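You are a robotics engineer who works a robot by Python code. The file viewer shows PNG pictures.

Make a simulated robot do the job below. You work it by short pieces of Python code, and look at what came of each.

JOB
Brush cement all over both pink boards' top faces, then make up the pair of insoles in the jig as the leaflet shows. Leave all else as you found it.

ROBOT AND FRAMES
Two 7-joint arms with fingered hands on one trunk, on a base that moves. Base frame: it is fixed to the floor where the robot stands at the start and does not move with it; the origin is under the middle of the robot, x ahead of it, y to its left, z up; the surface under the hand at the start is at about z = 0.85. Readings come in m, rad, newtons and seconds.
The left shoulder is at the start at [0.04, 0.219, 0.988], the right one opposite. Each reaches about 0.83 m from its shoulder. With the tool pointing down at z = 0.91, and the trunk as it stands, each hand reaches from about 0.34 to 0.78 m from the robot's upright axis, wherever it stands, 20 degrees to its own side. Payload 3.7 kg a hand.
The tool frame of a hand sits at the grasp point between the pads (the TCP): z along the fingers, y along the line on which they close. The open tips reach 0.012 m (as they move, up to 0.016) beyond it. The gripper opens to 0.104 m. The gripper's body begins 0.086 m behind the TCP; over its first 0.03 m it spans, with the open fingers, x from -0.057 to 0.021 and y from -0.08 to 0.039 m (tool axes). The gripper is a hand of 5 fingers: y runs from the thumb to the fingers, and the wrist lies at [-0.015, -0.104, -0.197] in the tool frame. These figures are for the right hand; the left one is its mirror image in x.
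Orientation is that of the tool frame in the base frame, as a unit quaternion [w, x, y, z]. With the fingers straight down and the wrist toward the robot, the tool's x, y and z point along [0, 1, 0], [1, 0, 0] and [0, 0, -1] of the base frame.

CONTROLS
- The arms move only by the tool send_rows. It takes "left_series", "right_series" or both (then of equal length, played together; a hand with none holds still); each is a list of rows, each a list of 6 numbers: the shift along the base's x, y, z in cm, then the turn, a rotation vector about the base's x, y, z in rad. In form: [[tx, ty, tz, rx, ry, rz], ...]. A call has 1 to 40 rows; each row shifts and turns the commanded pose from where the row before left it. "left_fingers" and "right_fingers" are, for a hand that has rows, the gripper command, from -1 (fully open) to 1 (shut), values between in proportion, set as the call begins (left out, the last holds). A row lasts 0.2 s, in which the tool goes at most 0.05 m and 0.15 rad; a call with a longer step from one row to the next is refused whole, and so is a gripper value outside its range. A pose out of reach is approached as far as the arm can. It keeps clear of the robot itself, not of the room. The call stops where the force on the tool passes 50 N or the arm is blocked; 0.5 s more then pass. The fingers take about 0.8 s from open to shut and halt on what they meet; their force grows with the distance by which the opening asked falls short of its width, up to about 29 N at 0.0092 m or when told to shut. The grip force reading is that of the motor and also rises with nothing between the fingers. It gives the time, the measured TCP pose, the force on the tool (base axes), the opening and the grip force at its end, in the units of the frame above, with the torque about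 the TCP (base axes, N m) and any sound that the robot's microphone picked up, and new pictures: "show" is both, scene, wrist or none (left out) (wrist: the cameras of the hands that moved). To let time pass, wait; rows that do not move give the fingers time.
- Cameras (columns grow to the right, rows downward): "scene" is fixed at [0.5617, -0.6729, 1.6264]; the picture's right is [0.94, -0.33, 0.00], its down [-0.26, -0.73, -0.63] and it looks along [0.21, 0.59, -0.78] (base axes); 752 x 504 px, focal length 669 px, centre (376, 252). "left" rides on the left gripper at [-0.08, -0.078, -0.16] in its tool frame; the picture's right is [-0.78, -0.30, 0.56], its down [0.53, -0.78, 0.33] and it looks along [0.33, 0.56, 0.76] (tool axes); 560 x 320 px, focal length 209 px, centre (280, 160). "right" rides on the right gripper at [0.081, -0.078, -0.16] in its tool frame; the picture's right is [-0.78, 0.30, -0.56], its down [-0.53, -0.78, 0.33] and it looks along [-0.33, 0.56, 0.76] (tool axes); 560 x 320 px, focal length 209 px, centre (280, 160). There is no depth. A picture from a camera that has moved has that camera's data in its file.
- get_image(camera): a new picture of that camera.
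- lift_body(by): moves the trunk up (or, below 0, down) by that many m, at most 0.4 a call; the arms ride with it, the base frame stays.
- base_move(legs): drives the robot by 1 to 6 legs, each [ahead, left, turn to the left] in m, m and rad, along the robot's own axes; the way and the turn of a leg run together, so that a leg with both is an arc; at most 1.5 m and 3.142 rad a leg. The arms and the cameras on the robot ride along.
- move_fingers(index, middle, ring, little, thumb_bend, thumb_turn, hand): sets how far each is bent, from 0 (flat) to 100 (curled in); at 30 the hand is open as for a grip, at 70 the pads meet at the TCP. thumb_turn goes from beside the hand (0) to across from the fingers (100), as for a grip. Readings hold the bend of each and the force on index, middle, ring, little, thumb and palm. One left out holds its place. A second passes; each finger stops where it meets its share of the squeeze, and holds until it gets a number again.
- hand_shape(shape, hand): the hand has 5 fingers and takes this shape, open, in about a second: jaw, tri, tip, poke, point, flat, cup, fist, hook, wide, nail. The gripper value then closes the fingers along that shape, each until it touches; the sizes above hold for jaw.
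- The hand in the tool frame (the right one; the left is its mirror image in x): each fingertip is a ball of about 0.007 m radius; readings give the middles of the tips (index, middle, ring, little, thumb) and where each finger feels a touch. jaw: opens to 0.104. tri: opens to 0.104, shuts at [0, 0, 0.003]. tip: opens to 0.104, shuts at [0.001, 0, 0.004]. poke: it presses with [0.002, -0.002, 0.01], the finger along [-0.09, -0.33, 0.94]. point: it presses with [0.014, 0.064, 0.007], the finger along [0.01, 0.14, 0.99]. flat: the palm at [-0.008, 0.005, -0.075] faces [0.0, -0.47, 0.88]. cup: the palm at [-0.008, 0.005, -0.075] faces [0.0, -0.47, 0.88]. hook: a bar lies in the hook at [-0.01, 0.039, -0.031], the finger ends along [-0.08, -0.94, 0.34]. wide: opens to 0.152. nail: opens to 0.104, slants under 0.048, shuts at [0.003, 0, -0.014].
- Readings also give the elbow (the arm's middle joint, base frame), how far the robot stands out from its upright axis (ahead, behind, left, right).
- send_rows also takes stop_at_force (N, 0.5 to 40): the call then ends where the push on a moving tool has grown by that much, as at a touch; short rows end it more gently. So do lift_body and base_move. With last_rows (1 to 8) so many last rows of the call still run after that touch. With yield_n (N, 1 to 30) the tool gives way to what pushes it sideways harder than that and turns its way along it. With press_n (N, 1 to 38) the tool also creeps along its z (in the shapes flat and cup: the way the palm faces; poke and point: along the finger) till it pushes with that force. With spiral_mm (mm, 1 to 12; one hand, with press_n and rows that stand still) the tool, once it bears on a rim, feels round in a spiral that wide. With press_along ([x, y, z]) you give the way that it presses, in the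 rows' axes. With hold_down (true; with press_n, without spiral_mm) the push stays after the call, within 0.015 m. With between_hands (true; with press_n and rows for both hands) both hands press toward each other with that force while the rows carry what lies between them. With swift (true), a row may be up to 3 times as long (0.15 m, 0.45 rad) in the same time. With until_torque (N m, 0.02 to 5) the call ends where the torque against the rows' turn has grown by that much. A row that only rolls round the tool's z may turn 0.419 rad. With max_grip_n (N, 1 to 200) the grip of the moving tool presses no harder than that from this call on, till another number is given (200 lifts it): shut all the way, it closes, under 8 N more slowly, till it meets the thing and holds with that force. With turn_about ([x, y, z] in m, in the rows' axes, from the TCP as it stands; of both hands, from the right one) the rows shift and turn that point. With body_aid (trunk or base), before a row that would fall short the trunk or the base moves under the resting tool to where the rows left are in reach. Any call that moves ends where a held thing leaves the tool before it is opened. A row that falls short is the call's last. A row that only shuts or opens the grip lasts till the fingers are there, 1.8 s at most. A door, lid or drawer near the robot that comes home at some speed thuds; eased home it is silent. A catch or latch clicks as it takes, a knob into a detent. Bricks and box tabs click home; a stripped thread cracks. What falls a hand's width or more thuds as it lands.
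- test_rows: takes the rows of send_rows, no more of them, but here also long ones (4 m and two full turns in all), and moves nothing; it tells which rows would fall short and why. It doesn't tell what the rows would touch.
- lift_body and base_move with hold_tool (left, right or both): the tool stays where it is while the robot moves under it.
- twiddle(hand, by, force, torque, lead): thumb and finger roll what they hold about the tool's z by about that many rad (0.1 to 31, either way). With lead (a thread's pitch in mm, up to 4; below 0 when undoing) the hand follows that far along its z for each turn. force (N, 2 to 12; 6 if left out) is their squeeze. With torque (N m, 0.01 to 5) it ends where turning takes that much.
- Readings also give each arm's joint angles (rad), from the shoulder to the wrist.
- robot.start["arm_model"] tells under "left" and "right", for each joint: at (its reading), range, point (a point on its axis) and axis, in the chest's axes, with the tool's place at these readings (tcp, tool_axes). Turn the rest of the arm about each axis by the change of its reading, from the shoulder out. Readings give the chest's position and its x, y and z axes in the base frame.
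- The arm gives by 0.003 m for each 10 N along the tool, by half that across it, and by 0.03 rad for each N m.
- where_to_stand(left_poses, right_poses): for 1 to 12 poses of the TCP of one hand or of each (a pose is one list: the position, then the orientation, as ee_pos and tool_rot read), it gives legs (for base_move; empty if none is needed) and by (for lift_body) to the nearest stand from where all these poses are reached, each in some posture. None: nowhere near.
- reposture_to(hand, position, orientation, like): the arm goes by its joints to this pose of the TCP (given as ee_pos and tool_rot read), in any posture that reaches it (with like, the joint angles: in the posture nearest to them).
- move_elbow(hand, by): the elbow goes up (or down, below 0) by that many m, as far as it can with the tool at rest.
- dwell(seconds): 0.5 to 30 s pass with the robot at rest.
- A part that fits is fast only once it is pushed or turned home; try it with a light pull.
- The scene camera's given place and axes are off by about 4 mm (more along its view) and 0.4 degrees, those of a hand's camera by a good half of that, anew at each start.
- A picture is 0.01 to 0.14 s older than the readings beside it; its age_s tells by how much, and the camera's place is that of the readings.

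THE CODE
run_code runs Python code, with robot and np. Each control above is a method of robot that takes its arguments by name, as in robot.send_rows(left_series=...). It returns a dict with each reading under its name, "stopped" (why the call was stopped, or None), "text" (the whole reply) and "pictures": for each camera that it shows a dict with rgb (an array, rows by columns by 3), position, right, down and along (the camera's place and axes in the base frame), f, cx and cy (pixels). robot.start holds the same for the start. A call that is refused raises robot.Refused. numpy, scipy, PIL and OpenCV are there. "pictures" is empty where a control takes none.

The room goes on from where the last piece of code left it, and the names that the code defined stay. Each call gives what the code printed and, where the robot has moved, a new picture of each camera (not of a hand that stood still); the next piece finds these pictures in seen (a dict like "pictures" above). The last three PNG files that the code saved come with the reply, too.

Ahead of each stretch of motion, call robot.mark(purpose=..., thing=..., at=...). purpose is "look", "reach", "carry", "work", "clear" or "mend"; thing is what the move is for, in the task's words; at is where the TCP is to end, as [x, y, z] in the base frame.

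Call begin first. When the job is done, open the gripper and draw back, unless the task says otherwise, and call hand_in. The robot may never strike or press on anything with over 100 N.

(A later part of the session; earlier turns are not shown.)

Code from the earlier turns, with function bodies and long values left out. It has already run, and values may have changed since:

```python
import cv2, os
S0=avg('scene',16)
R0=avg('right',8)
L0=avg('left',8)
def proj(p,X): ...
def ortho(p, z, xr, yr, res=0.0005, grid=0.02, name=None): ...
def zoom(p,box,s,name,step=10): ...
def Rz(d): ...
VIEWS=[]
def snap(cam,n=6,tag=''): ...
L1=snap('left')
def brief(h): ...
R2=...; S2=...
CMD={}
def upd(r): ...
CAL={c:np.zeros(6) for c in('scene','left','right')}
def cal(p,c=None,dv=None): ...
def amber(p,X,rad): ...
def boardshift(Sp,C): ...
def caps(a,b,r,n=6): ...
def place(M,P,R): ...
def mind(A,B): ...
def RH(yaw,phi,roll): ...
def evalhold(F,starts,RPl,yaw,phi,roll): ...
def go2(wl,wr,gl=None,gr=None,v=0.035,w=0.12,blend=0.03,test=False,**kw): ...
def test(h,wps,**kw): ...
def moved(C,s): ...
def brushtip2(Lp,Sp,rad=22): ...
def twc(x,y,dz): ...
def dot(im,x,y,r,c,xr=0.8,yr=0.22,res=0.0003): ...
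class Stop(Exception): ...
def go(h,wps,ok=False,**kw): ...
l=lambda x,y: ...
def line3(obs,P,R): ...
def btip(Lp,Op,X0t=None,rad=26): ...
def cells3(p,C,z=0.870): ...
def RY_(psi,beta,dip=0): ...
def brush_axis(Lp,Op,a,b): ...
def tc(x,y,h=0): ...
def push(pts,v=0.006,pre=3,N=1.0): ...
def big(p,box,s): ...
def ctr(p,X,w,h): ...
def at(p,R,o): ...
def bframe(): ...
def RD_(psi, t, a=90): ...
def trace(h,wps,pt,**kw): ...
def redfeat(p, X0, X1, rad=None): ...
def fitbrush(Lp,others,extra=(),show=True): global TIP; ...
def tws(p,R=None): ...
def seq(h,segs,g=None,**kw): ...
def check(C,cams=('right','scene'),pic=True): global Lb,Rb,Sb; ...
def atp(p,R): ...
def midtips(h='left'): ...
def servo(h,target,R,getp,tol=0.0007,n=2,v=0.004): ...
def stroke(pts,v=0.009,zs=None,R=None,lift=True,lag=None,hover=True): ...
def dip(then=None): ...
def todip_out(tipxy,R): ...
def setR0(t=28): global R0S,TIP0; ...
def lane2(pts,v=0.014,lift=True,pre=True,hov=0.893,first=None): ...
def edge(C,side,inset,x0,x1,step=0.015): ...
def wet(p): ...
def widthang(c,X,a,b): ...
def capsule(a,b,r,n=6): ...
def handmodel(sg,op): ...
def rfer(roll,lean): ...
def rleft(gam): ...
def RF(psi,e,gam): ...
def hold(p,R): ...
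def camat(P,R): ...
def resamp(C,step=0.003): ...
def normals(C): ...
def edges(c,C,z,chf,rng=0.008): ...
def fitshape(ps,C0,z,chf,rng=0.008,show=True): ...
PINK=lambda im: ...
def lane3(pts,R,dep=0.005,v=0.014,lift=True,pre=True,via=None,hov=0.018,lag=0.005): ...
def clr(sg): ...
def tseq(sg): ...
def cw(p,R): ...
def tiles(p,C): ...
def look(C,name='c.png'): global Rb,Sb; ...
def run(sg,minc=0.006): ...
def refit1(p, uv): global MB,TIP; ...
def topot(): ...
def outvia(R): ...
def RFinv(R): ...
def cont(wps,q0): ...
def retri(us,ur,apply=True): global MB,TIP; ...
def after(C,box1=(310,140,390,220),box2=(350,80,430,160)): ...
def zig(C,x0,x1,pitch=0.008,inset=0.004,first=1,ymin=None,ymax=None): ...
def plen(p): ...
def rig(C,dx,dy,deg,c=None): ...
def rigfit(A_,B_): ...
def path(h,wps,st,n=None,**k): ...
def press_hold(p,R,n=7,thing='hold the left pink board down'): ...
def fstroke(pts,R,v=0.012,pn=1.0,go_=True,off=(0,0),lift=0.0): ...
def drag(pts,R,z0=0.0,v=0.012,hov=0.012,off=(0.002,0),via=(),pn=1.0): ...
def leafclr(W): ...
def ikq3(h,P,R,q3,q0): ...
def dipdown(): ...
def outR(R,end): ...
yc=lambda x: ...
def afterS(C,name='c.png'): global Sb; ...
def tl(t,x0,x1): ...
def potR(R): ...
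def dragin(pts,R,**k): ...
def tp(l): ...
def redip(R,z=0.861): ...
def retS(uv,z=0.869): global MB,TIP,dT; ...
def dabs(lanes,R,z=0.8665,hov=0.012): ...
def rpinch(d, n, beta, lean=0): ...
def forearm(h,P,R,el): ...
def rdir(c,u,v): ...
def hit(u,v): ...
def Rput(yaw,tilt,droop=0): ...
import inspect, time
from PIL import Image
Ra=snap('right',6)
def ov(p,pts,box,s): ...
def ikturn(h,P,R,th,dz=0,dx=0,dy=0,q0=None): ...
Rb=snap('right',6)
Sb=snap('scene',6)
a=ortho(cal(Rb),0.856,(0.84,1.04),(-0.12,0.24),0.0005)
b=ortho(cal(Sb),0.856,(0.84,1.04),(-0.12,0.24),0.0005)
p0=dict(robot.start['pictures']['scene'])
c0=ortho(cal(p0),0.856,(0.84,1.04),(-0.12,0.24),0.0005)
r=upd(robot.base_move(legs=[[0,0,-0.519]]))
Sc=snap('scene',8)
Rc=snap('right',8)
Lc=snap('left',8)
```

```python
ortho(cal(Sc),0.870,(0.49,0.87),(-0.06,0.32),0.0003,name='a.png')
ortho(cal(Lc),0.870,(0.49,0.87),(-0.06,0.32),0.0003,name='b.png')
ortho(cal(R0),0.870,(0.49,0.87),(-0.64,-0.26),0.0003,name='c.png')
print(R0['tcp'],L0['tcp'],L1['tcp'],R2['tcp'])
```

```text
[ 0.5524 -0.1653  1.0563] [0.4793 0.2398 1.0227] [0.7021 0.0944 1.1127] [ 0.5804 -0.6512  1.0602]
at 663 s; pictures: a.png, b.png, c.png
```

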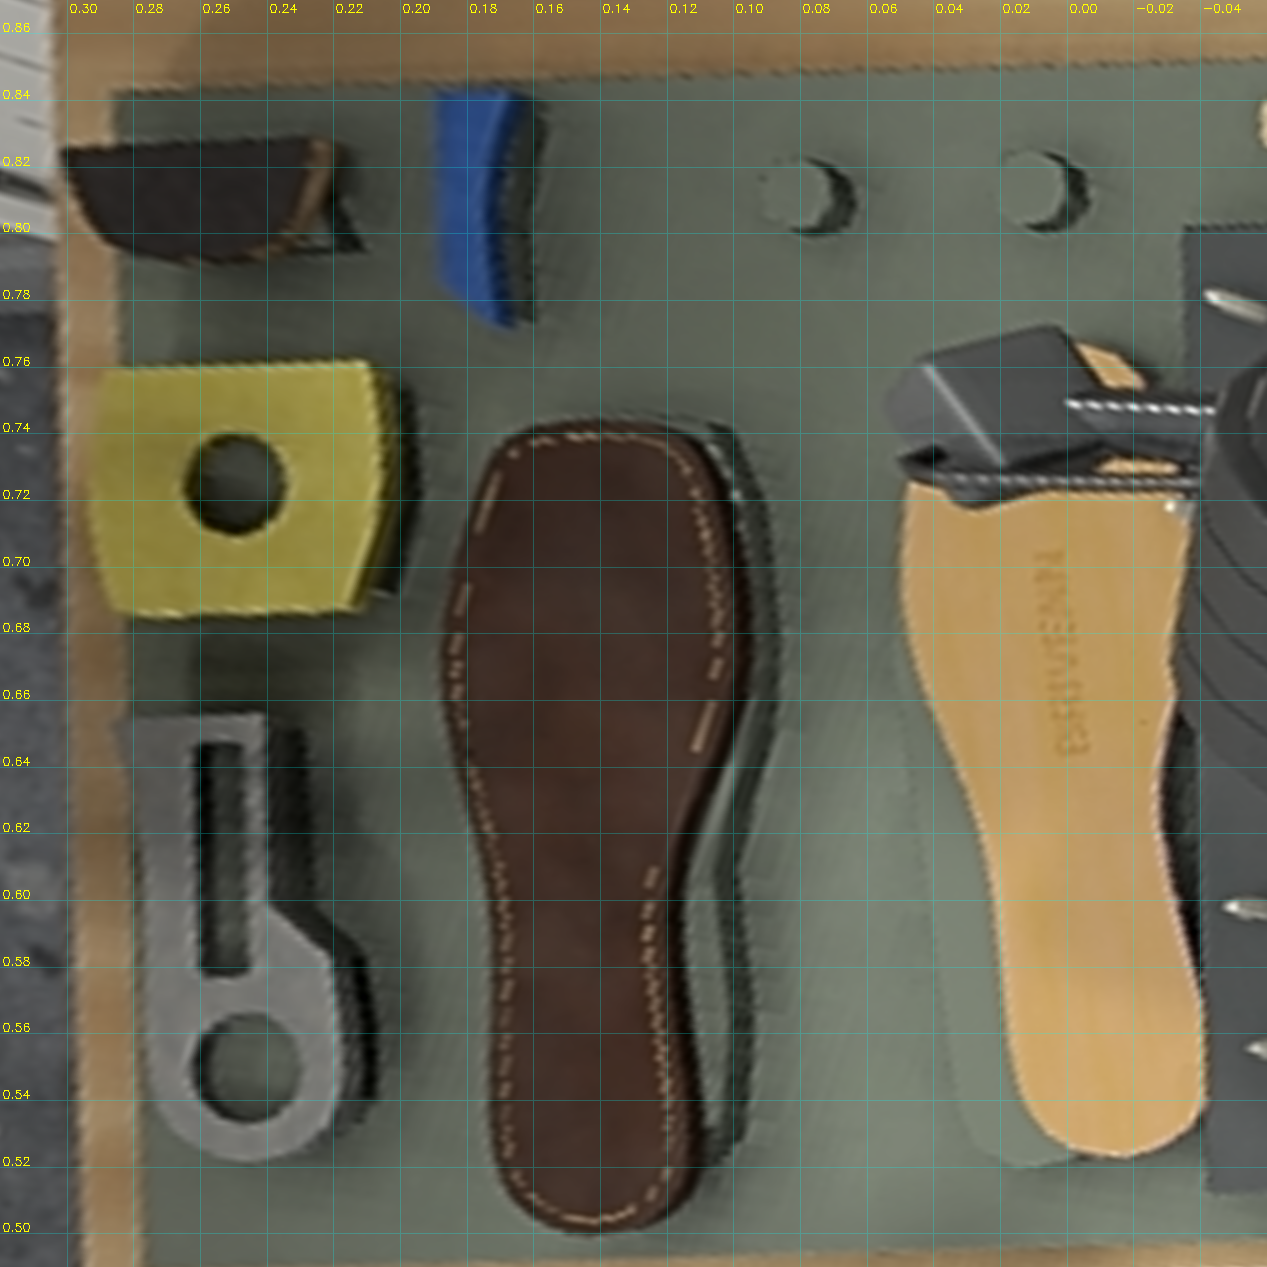

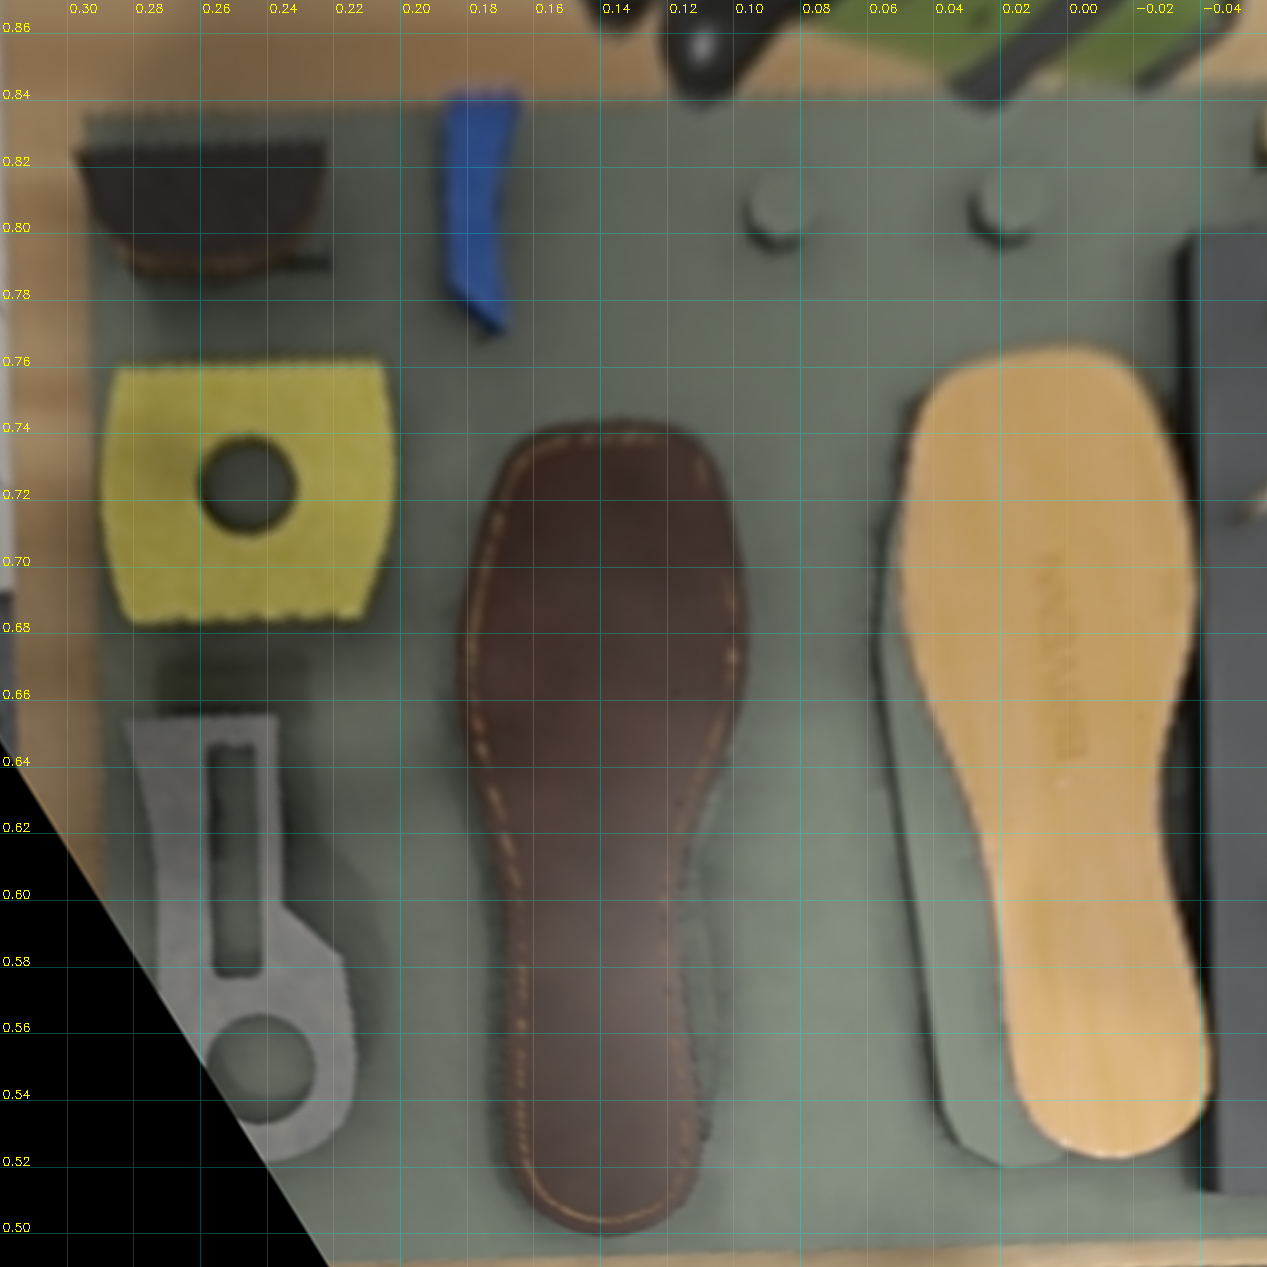

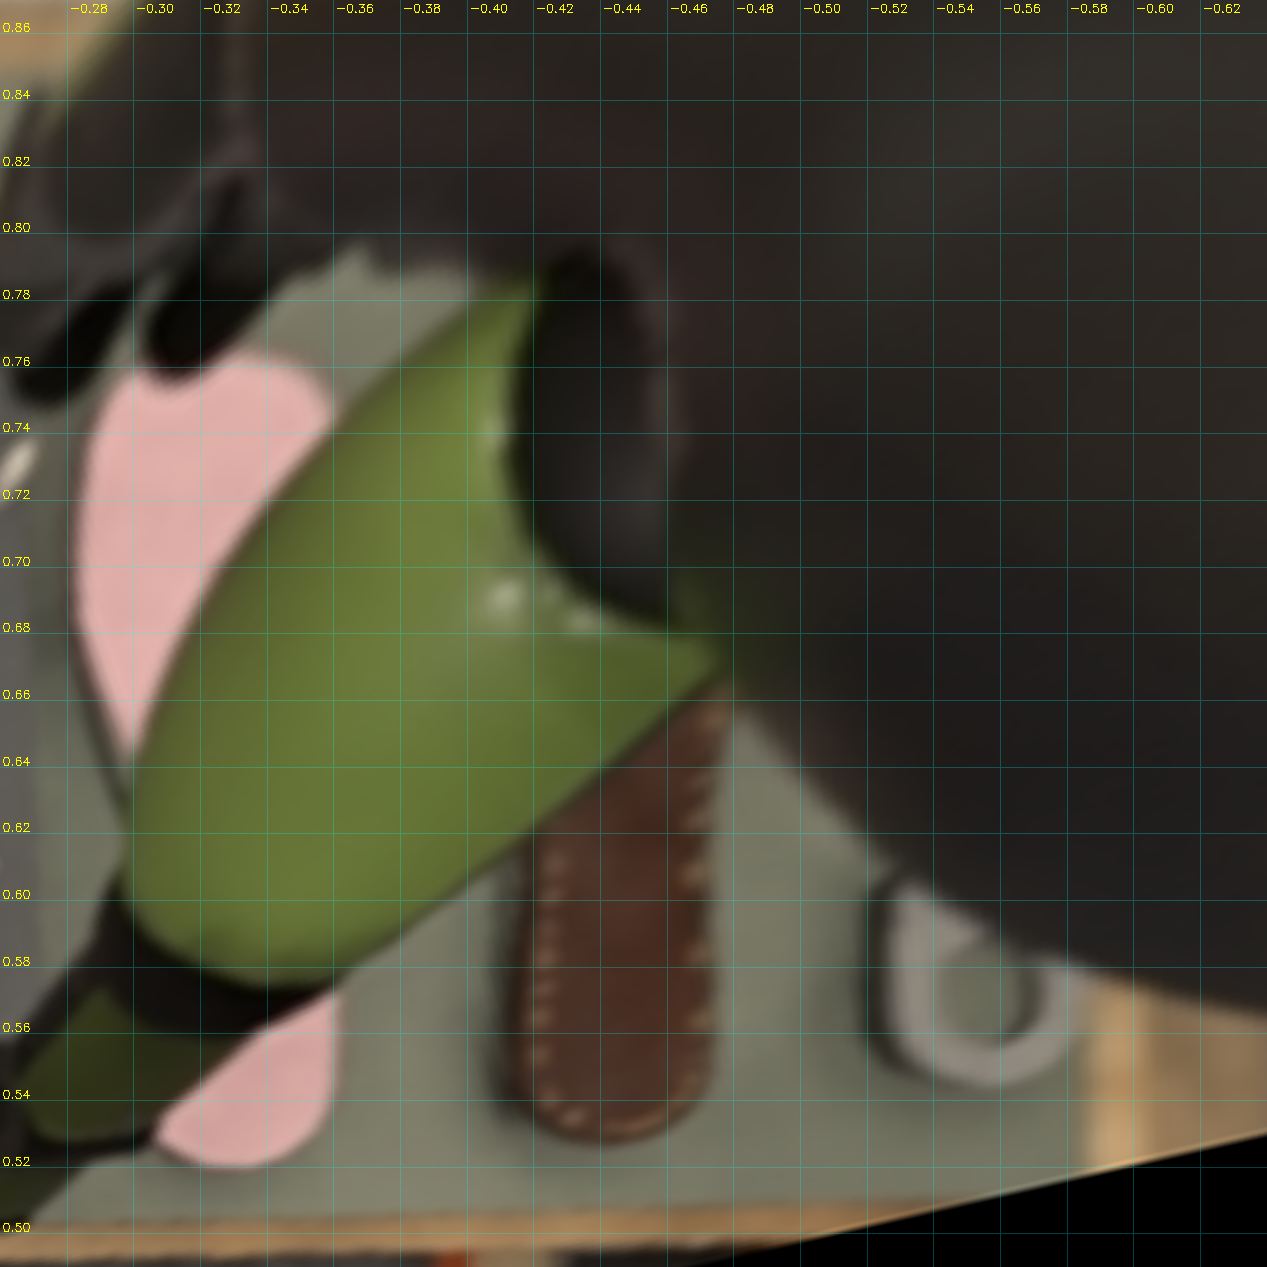

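```python
ortho(cal(R2),0.872,(0.49,0.87),(-0.64,-0.26),0.0003,name='a.png')
ortho(cal(Rc),0.872,(0.49,0.87),(-0.64,-0.26),0.0003,name='b.png')
ortho(cal(S2),0.872,(0.49,0.87),(-0.64,-0.26),0.0003,name='c.png')
```

```text
at 663 s; pictures: a.png, b.png, c.png
```

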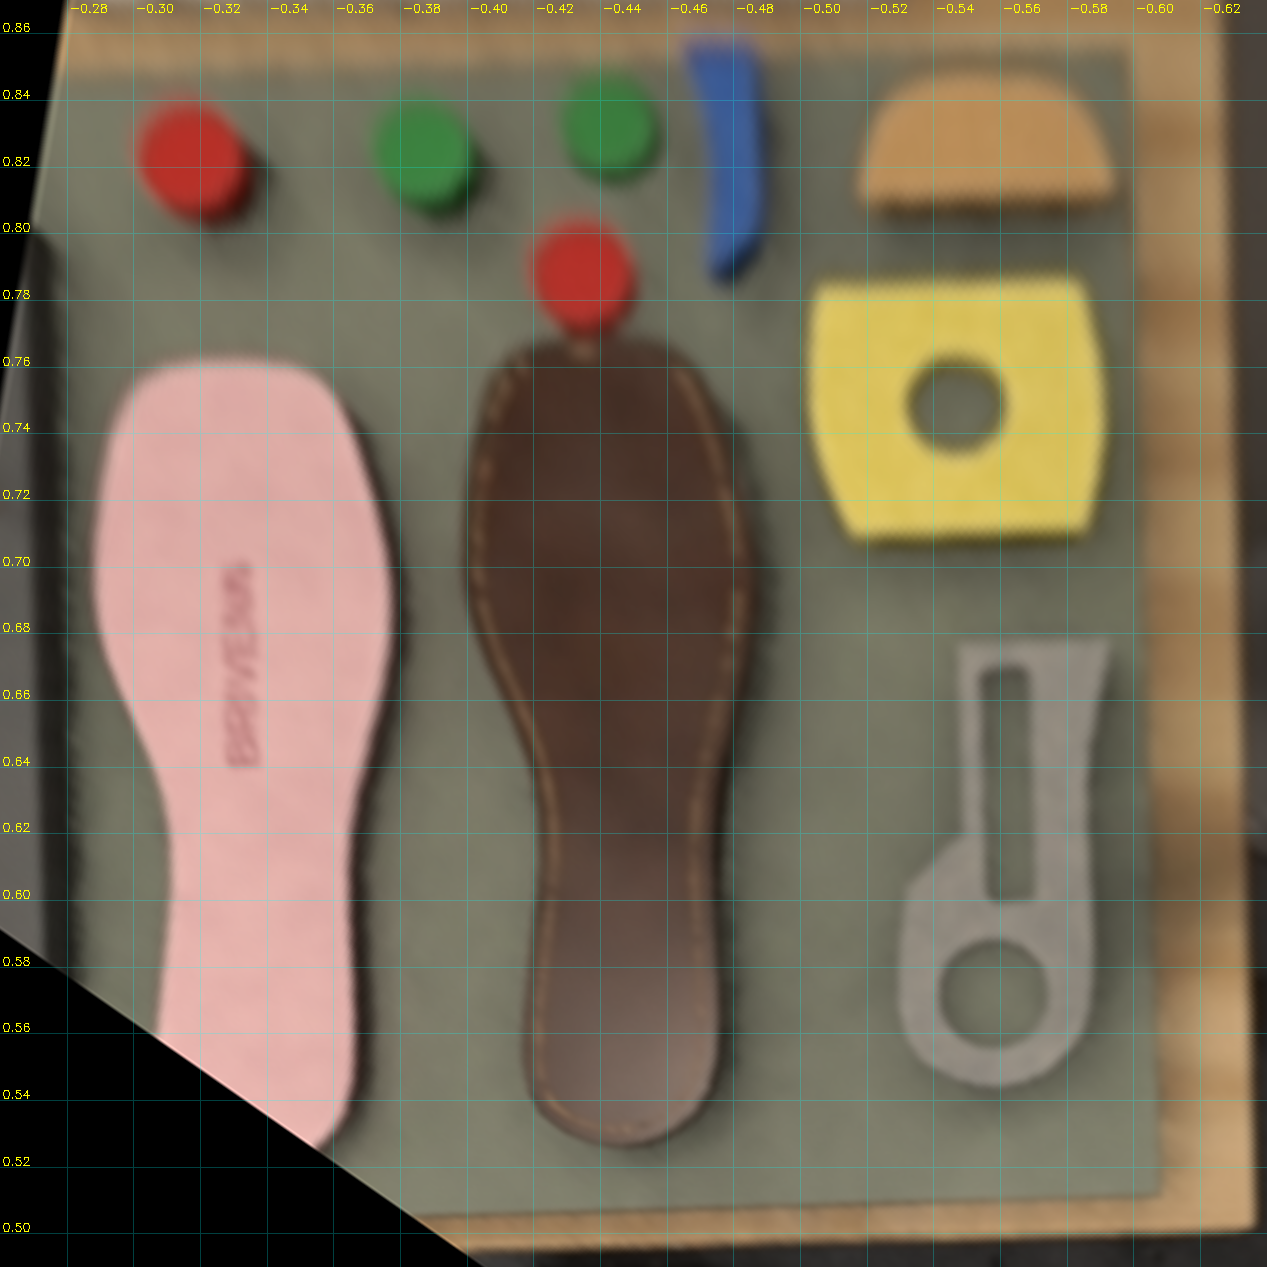

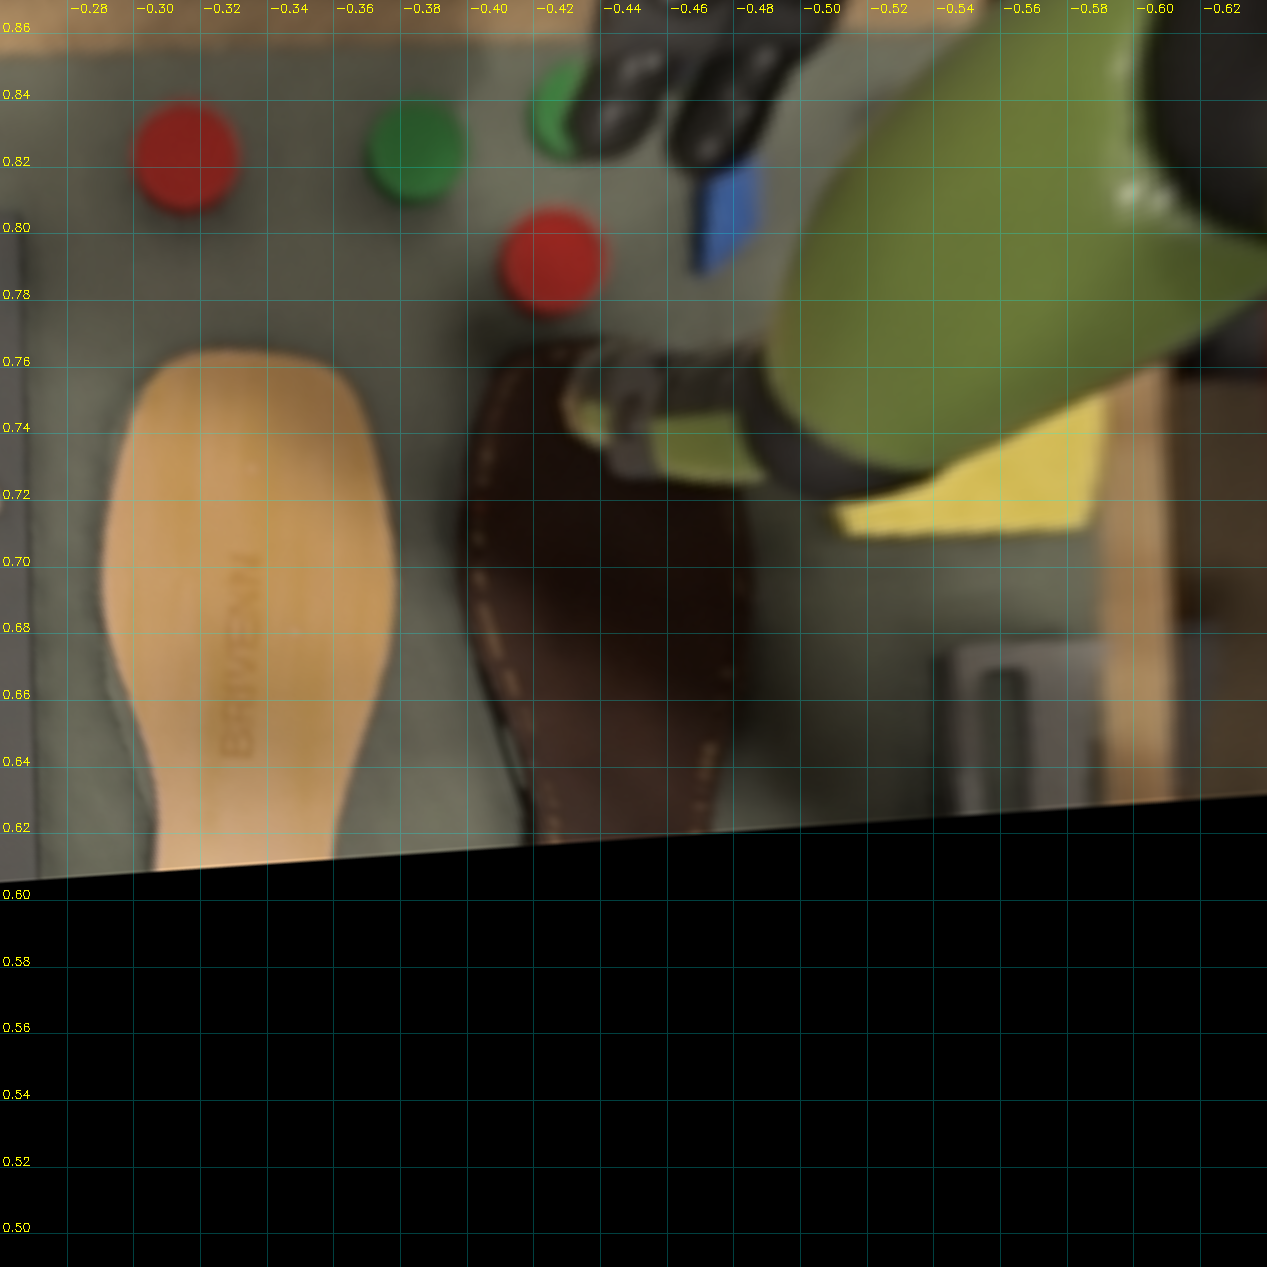

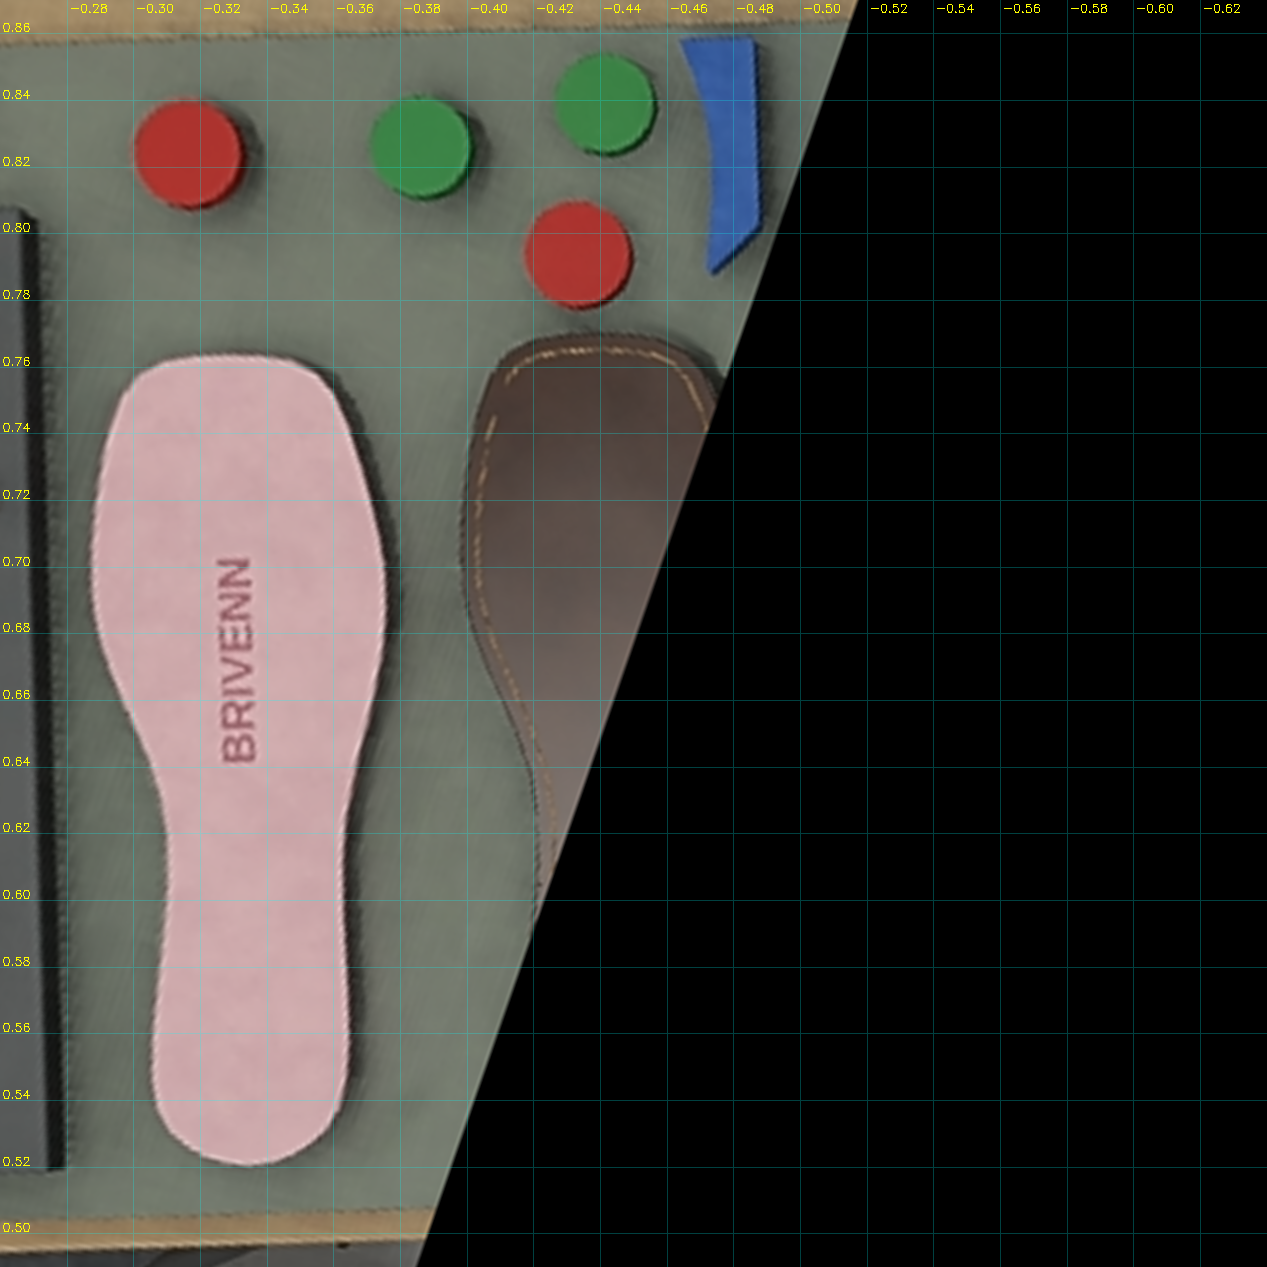

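```python
from scipy.ndimage import map_coordinates, gaussian_filter1d, gaussian_filter
from scipy.optimize import least_squares, minimize
PIN0=np.array([[0.7756,-0.0592],[0.714,-0.0472],[0.5968,-0.0652],[0.5548,-0.0716],[0.7776,-0.1316],[0.7168,-0.142],[0.5988,-0.130],[0.5568,-0.129],
 [0.7812,-0.2396],[0.72,-0.2552],[0.602,-0.2436],[0.5596,-0.2392],[0.7788,-0.168],[0.7176,-0.1596],[0.600,-0.1788],[0.5584,-0.1816]])
def pinpatch(p,X,s=12,h=14):
    c=cal(p); u,v=proj(c,[X[0],X[1],0.878]); u0,v0=int(u)-h,int(v)-h
    im=np.array(Image.fromarray(np.clip(p['rgb'],0,255).astype(np.uint8)).crop((u0,v0,u0+2*h,v0+2*h)).resize((2*h*s,2*h*s),Image.BICUBIC))
    for z,r,col in((0.870,0.003,(0,255,255)),(0.886,0.0015,(255,0,0))):
        t=np.linspace(0,2*np.pi,30); W=np.c_[X[0]+r*np.cos(t),X[1]+r*np.sin(t),np.full(30,z)]
        uv=(proj(c,W)-[u0,v0])*s; cv2.polylines(im,[np.round(uv).astype(np.int32)],True,col,1)
    return im
rows=[]
for p_,idx in((S2,[0,1,2,3]),(Lc,[0,1,2,3]),(Ra,[0,1,4,5]),(Rc,[8,9,12,13])):
    rows.append(np.hstack([pinpatch(p_,PIN0[i],11) for i in idx]))
Image.fromarray(np.vstack(rows)).save('a.png')
```

```text
at 663 s; pictures: a.png
```

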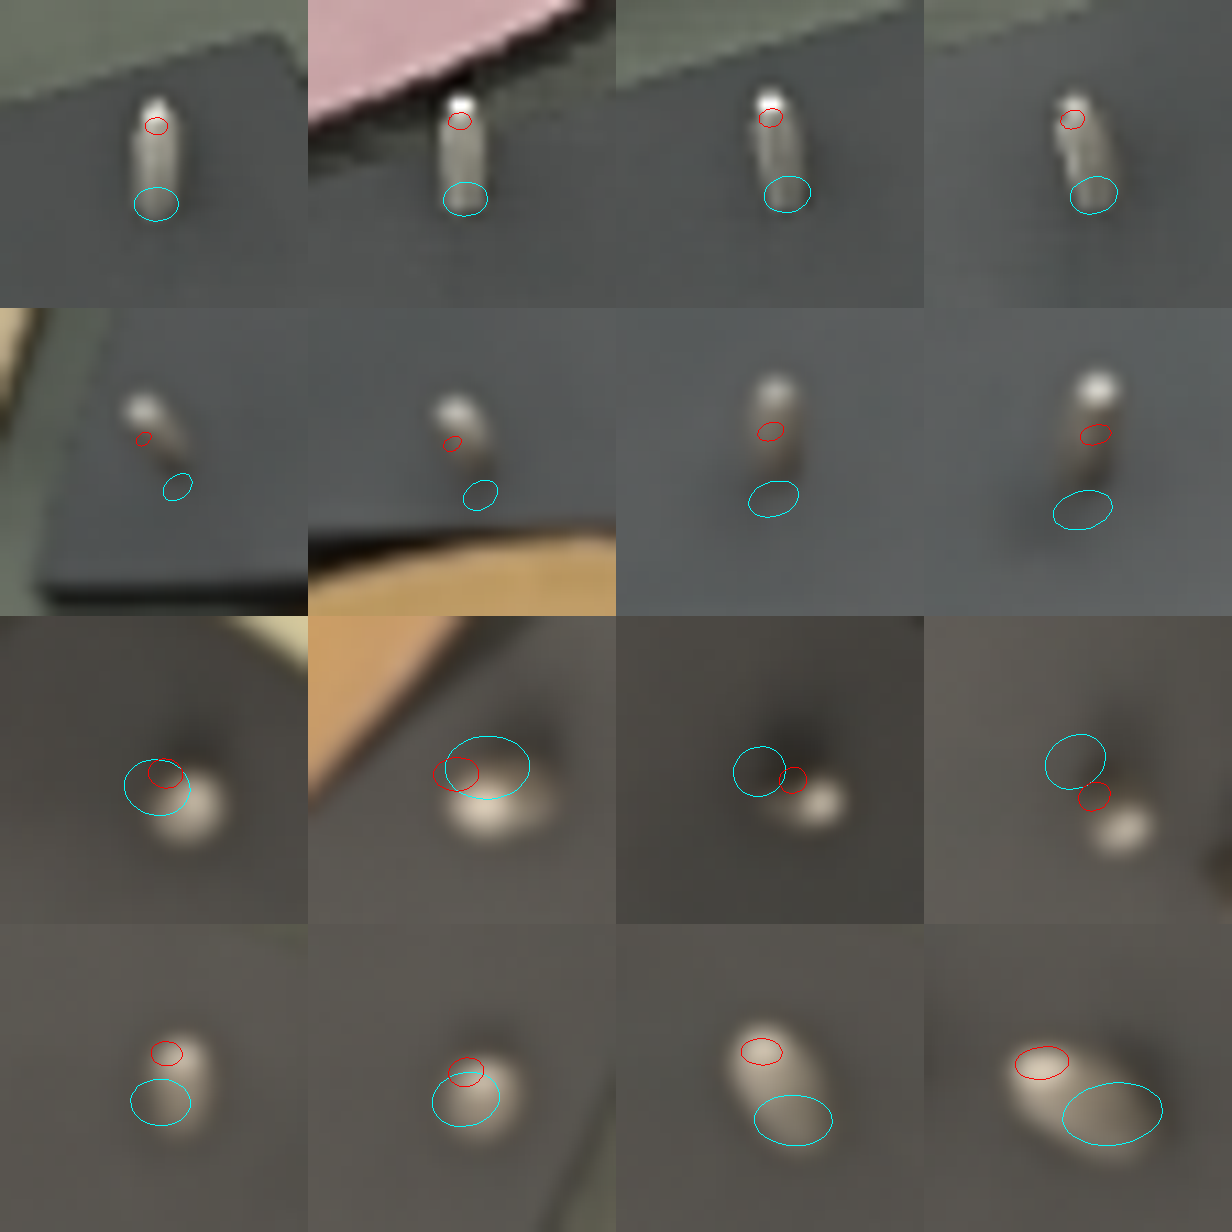

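```python
ZT=0.889
PINS=np.c_[PIN0,np.full(16,ZT)]
def blob(p,uv,rad,sig):
    im=p['rgb'].astype(np.float32); H,W=im.shape[:2]; u,v=uv; m=int(rad+4*sig+4)
    u0,v0=int(u)-m,int(v)-m
    if u0<0 or v0<0 or u0+2*m+1>W or v0+2*m+1>H: return None
    pt=im[v0:v0+2*m+1,u0:u0+2*m+1]; g=pt.min(2)
    d=gaussian_filter(g,sig)-gaussian_filter(g,sig*2.5)
    yy,xx=np.mgrid[:2*m+1,:2*m+1]; ok=np.hypot(xx+u0+0.5-u,yy+v0+0.5-v)<=rad
    i,j=np.unravel_index(np.where(ok,d,-99).argmax(),d.shape)
    if d[i,j]<8 or d[i,j]<d[i-1:i+2,j-1:j+2].max(): return None
    Hxx=d[i,j+1]+d[i,j-1]-2*d[i,j]; Hyy=d[i+1,j]+d[i-1,j]-2*d[i,j]; Hxy=(d[i+1,j+1]+d[i-1,j-1]-d[i+1,j-1]-d[i-1,j+1])/4
    ev=np.linalg.eigvalsh([[Hxx,Hxy],[Hxy,Hyy]])
    if ev[1]>0 or ev[0]/ev[1]>4: return None
    o=-np.linalg.solve([[Hxx,Hxy],[Hxy,Hyy]],[(d[i,j+1]-d[i,j-1])/2,(d[i+1,j]-d[i-1,j])/2])
    c=pt[i,j]
    if c.max()-c.min()>0.3*c.max() or c.mean()<95: return None
    return np.array([j+u0+0.5+o[0],i+v0+0.5+o[1]])
def pinobs(p,c=None,rad=None):
    c=c or cal(p); out={}
    for i,X in enumerate(PINS):
        dep=(X-c['position'])@c['along']
        if dep<0.05: continue
        px=c['f']/dep*0.001
        b=blob(p,proj(c,X),(rad or 5)*px+1,max(0.8,1.2*px))
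        if b is not None: out[i]=b
    return out
OB={}
for v in VIEWS:
    if v.get('dv') is not None: pass
    o=pinobs(v,cal(v,dv=np.zeros(6)) if v['cam']!='scene' else None)
    if len(o)>=6: OB[v['id']]=o
print(len(OB),[(k,VIEWS[k]['cam'][0],len(o)) for k,o in OB.items()])
```

```text
207 [(0, 's', 16), (1, 'r', 13), (3, 's', 9), (4, 'r', 7), (5, 'l', 8), (6, 's', 16), (9, 's', 16), (11, 's', 16), (13, 's', 16), (15, 's', 16), (18, 's', 16), (20, 's', 16), (23, 's', 16), (24, 'l', 8), (25, 's', 16), (26, 'l', 12), (27, 's', 16), (28, 'l', 7), (29, 's', 16), (30, 'l', 11), (31, 'l', 7), (32, 's', 16), (33, 'l', 11), (35, 's', 16), (36, 'l', 6), (37, 's', 16), (39, 'l', 6), (40, 's', 16), (42, 'r', 7), (43, 's', 13), (46, 's', 10), (47, 'l', 12), (48, 'r', 7), (49, 's', 10), (51, 'r', 7), (52, 's', 10), (54, 'r', 7), (55, 's', 10), (57, 'r', 6), (58, 's', 10), (59, 'l', 7), (60, 'r', 6), (61, 's', 10), (62, 'l', 6), (63, 'l', 8), (64, 'l', 8), (65, 'r', 6), (66, 's', 10), (71, 's', 10), (76, 's', 11), (78, 'l', 11), (82, 's', 10), (85, 's', 10), (86, 'l', 7), (87, 'r', 6), (88, 's', 10), (93, 's', 10), (95, 'r', 6), (96, 's', 11), (97, 'l', 6), (98, 'r', 6), (99, 's', 10), (100, 's', 10), (101, 'l', 6), (102, 'r', 6), (104, 's', 12), (109, 's', 11), (112, 's', 10), (114, 's', 10), (116, 's', 10), (118, 's', 12), (121, 's', 10), (123, 's', 12), (125, 's', 11), (126, 's', 11), (128, 's', 11), (129, 'l', 7), (130, 's', 10), (131, 'r', 6), (133, 's', 10), (135, 'l', 7), (136, 's', 11), (137, 'r', 6), (139, 's', 10), (140, 'r', 6), (142, 's', 11), (144, 's', 10), (146, 's', 10), (149, 's', 12), (150, 's', 11), (152, 's', 12), (153, 'l', 7), (154, 's', 11), (157, 's', 12), (158, 'r', 7), (159, 'l', 9), (160, 's', 11), (161, 'r', 6), (162, 'l', 6), (163, 's', 12), (164, 'r',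 7), (165, 'l', 6), (166, 's', 11), (167, 'r', 7), (168, 'l', 10), (169, 's', 12), (170, 'r', 7), (172, 's', 11), (173, 'r', 7), (174, 'l', 7), (175, 's', 11), (176, 'r', 6), (177, 'l', 6), (178, 's', 8), (180, 'l', 6), (181, 's', 8), (183, 's', 8), (185, 's', 8), (187, 's', 8), (189, 's', 8), (190, 's', 8), (191, 's', 8), (193, 'r', 7), (194, 's', 9), (195, 'r', 8), (196, 's', 10), (197, 'r', 8), (198, 's', 10), (200, 's', 10), (201, 'r', 7), (202, 's', 10), (203, 's', 10), (204, 'r', 7), (205, 's', 10), (206, 's', 9), (208, 'r', 7), (209, 'r', 7), (210, 's', 10), (211, 'r', 7), (212, 's', 10), (213, 'r', 6), (214, 's', 10), (215, 's', 10), (216, 'r', 7), (217, 's', 10), (218, 'r', 7), (219, 'r', 7), (220, 's', 10), (221, 'r', 6), (222, 's', 10), (223, 'r', 7), (224, 's', 10), (225, 'r', 6), (226, 's', 11), (228, 's', 10), (229, 'r', 9), (230, 's', 10), (231, 'r', 7), (232, 's', 11), (233, 'l', 6), (234, 'r', 8), (235, 's', 10), (236, 'r', 8), (237, 's', 10), (238, 'r', 8), (239, 's', 10), (241, 's', 16), (242, 'r', 7), (244, 's', 12), (245, 'r', 6), (246, 's', 12), (247, 'r', 9), (248, 's', 12), (249, 's', 13), (250, 's', 14), (251, 's', 12), (252, 's', 12), (253, 's', 16), (254, 's', 14), (255, 's', 13), (256, 's', 15), (257, 's', 12), (258, 's', 12), (259, 's', 15), (260, 's', 11), (261, 's', 12), (262, 's', 12), (263, 's', 11), (264, 's', 16), (266, 's', 12), (267, 's', 11), (268, 's', 12), (269, 's', 12), (270, 's', 12), (271, 's', 12), (272, 's', 15), (273, 'r', 11), (274, 's', 8), (280, 's', 13), (285, 's', 12), (286, 's', 6), (287, 'r', 7), (288, 'l', 13), (289, 'r', 7), (290, 's', 7), (291, 's', 10), (293, 'l', 13)]
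at 663 s; pictures: none, as the robot has not moved
```

```python
from scipy.sparse import lil_matrix
sobs={i:np.median([o[i] for k,o in OB.items() if VIEWS[k]['cam']=='scene' and i in o],0) for i in range(16)}
hv=[k for k in OB if VIEWS[k]['cam']!='scene']
print(len(hv))
def unpack(x):
    X=np.c_[x[:32].reshape(16,2),np.full(16,x[32])]; C=dict(scene=x[33:39],left=x[39:45],right=x[45:51]); D=x[51:].reshape(-1,6); return X,C,D
def res(x):
    X,C,D=unpack(x); r=[]
    c=cal(S2,C['scene']); r.append(((proj(c,X)-np.array([sobs[i] for i in range(16)]))/0.25).ravel())
    for k,d in zip(hv,D):
        v=VIEWS[k]; c=cal(v,C[v['cam']],d); ii=list(OB[k]); r.append(((proj(c,X[ii])-np.array([OB[k][i] for i in ii]))/0.4).ravel())
    r.append(C['scene']/np.r_[[0.004]*3,[0.007]*3]); r.append(C['left']/np.r_[[0.002]*3,[0.004]*3]); r.append(C['right']/np.r_[[0.002]*3,[0.004]*3])
    r.append((D/np.r_[[0.001]*3,[0.003]*3]).ravel())
    return np.concatenate(r)
x0=np.r_[PIN0.ravel(),ZT,CAL['scene'],CAL['left'],CAL['right'],np.zeros(6*len(hv))]
n=len(res(x0)); Sp=lil_matrix((n,len(x0)),dtype=int); Sp[:,:51]=1; a=32
for j,k in enumerate(hv):
    m=2*len(OB[k]); Sp[a:a+m,51+6*j:57+6*j]=1; a+=m
a+=18
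for j in range(6*len(hv)): Sp[a+j,51+j]=1
t0=time.time(); o=least_squares(res,x0,jac_sparsity=Sp,loss='soft_l1',f_scale=1.5,x_scale=0.001,max_nfev=40,tr_options=dict(atol=1e-10,btol=1e-10)); print(time.time()-t0,o.cost,o.nfev)
X,C,D=unpack(o.x); print(np.round(X,4)); print({k:np.round(v,4) for k,v in C.items()}); print('per view std',np.round(D.std(0),4), 'res med',np.median(np.abs(o.fun[32:a-18]))*0.4, 'scene',np.round(o.fun[:32]*0.25,2))
for k,d in zip(hv,D):
    if k>230: print(k,VIEWS[k]['cam'],np.round(d,4))
```

```text
80
2.95957350730896 796.4548524471724 13
[[ 0.7734 -0.0615  0.8914]
 [ 0.7122 -0.0496  0.8914]
 [ 0.5956 -0.0677  0.8914]
 [ 0.5542 -0.0749  0.8914]
 [ 0.7753 -0.1334  0.8914]
 [ 0.7149 -0.1446  0.8914]
 [ 0.5976 -0.1321  0.8914]
 [ 0.5562 -0.1317  0.8914]
 [ 0.7785 -0.2415  0.8914]
 [ 0.72   -0.2542  0.8914]
 [ 0.6014 -0.245   0.8914]
 [ 0.5597 -0.2413  0.8914]
 [ 0.7763 -0.1693  0.8914]
 [ 0.7156 -0.1617  0.8914]
 [ 0.599  -0.1811  0.8914]
 [ 0.5577 -0.1834  0.8914]]
{'scene': array([-0.001 , -0.0024, -0.    , -0.0038, -0.0014, -0.0043]), 'left': array([ 0.0026,  0.0007, -0.001 ,  0.0003, -0.002 ,  0.0017]), 'right': array([-0.0003,  0.0001, -0.0037, -0.0003,  0.0001,  0.0021])}
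per view std [0.0006 0.0006 0.0004 0.0021 0.0019 0.0015] res med 0.14669638020575348 scene [ 0.19 -0.25  0.02  0.07 -0.02  0.22  0.09  0.24 -0.14  0.28 -0.03  0.02  0.12 -0.26 -0.11 -0.31 -0.08  0.23  0.4  -1.76  0.2   0.11 -0.25 -0.05 -0.23 -0.1
  0.13  0.06 -0.09 -0.08 -0.11  0.21]
231 right [ 0.0002 -0.0004  0.0002 -0.0014 -0.0014  0.0008]
233 left [-0.0005 -0.0005  0.0004 -0.0006 -0.0004 -0.0022]
234 right [ 0.0003 -0.0004  0.0002  0.0003 -0.0008  0.0009]
236 right [-0.0002 -0.0005 -0.001  -0.0006  0.0025  0.0012]
238 right [-0.0007 -0.0007 -0.0002  0.0005 -0.0002 -0.0007]
242 right [ 0.0005 -0.0002 -0.0006 -0.0037 -0.0003  0.0011]
245 right [ 0.0005  0.0009  0.0003 -0.005  -0.0014  0.0005]
247 right [ 0.0006  0.001   0.0001 -0.0034  0.0007  0.0005]
273 right [-0.0004 -0.0003  0.0003 -0.0032  0.      0.0043]
287 right [-0.0006  0.0006 -0.0007  0.0023  0.0001  0.0008]
288 left [-0.0006  0.0003 -0.0003  0.0015 -0.002  -0.0014]
289 right [ 0.0001 -0.0011  0.0004 -0.0019  0.0007 -0.0006]
293 left [-0.0003 -0.0005  0.0003 -0.0008 -0.0017  0.    ]
at 663 s; pictures: none, as the robot has not moved
```

```python
CAL_OLD={k:v.copy() for k,v in CAL.items()}
for k in C: CAL[k]=C[k].copy()
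for k,d in zip(hv,D): VIEWS[k]['dv']=d.copy()
Xp=X.copy()
def jres(x):
    Q=(Xp[:,:2]-x[:2])@Rz(x[2])[:2,:2]; r=(Q[:8]-Q[8:]*[1,-1]); r[1]*=0.2; return np.r_[r.ravel(),Q[:,0].mean()]
o=least_squares(jres,[0.66,-0.15,1.4]); JIG=o.x; print(JIG,np.round(o.fun*1000,2))
Q=(Xp[:,:2]-JIG[:2])@Rz(JIG[2])[:2,:2]; PJ=(Q[:8]+Q[8:]*[1,-1])/2; PJ[1]=Q[1]; print(np.round(PJ,4))
PINS=np.c_[np.vstack([PJ,PJ*[1,-1]])@Rz(JIG[2])[:2,:2].T+JIG[:2],np.full(16,0.8914)]
def pinpatch(p,X,s=12,h=14):
    c=cal(p); u,v=proj(c,[X[0],X[1],0.880]); u0,v0=int(u)-h,int(v)-h
    im=np.array(Image.fromarray(np.clip(p['rgb'],0,255).astype(np.uint8)).crop((u0,v0,u0+2*h,v0+2*h)).resize((2*h*s,2*h*s),Image.BICUBIC))
    for z,r,col in((0.872,0.003,(0,255,255)),(0.8914,0.0015,(255,0,0))):
        t=np.linspace(0,2*np.pi,30); W=np.c_[X[0]+r*np.cos(t),X[1]+r*np.sin(t),np.full(30,z)]
        uv=(proj(c,W)-[u0,v0])*s; cv2.polylines(im,[np.round(uv).astype(np.int32)],True,col,1)
    return im
rows=[]
for p_,idx in((S2,[0,9,10,3]),(Lc,[0,1,2,3]),(VIEWS[247],list(OB[247])[-4:]),(VIEWS[245],list(OB[245])[-4:])):
    rows.append(np.hstack([pinpatch(p_,PINS[i],11) for i in idx]))
Image.fromarray(np.vstack(rows)).save('a.png')
ortho(cal(S2),0.872,(0.49,0.87),(-0.30,0.0),0.0003,name='b.png')
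ortho(cal(Lc),0.872,(0.49,0.87),(-0.30,0.0),0.0003,name='c.png')
```

```text
[ 0.6617 -0.1547  1.7074] [ 0.23 -0.37 -0.35  0.47 -0.58  0.44 -0.55 -0.53  0.05 -0.09 -0.22 -0.11  0.04  0.07  0.03  0.5  -0.  ]
[[ 0.1143  0.09  ]
 [ 0.0536  0.1036]
 [-0.0632  0.0887]
 [-0.1048  0.0833]
 [ 0.1141  0.0179]
 [ 0.0535  0.0086]
 [-0.0635  0.0245]
 [-0.1048  0.0258]]
at 663 s; pictures: a.png, b.png, c.png
```

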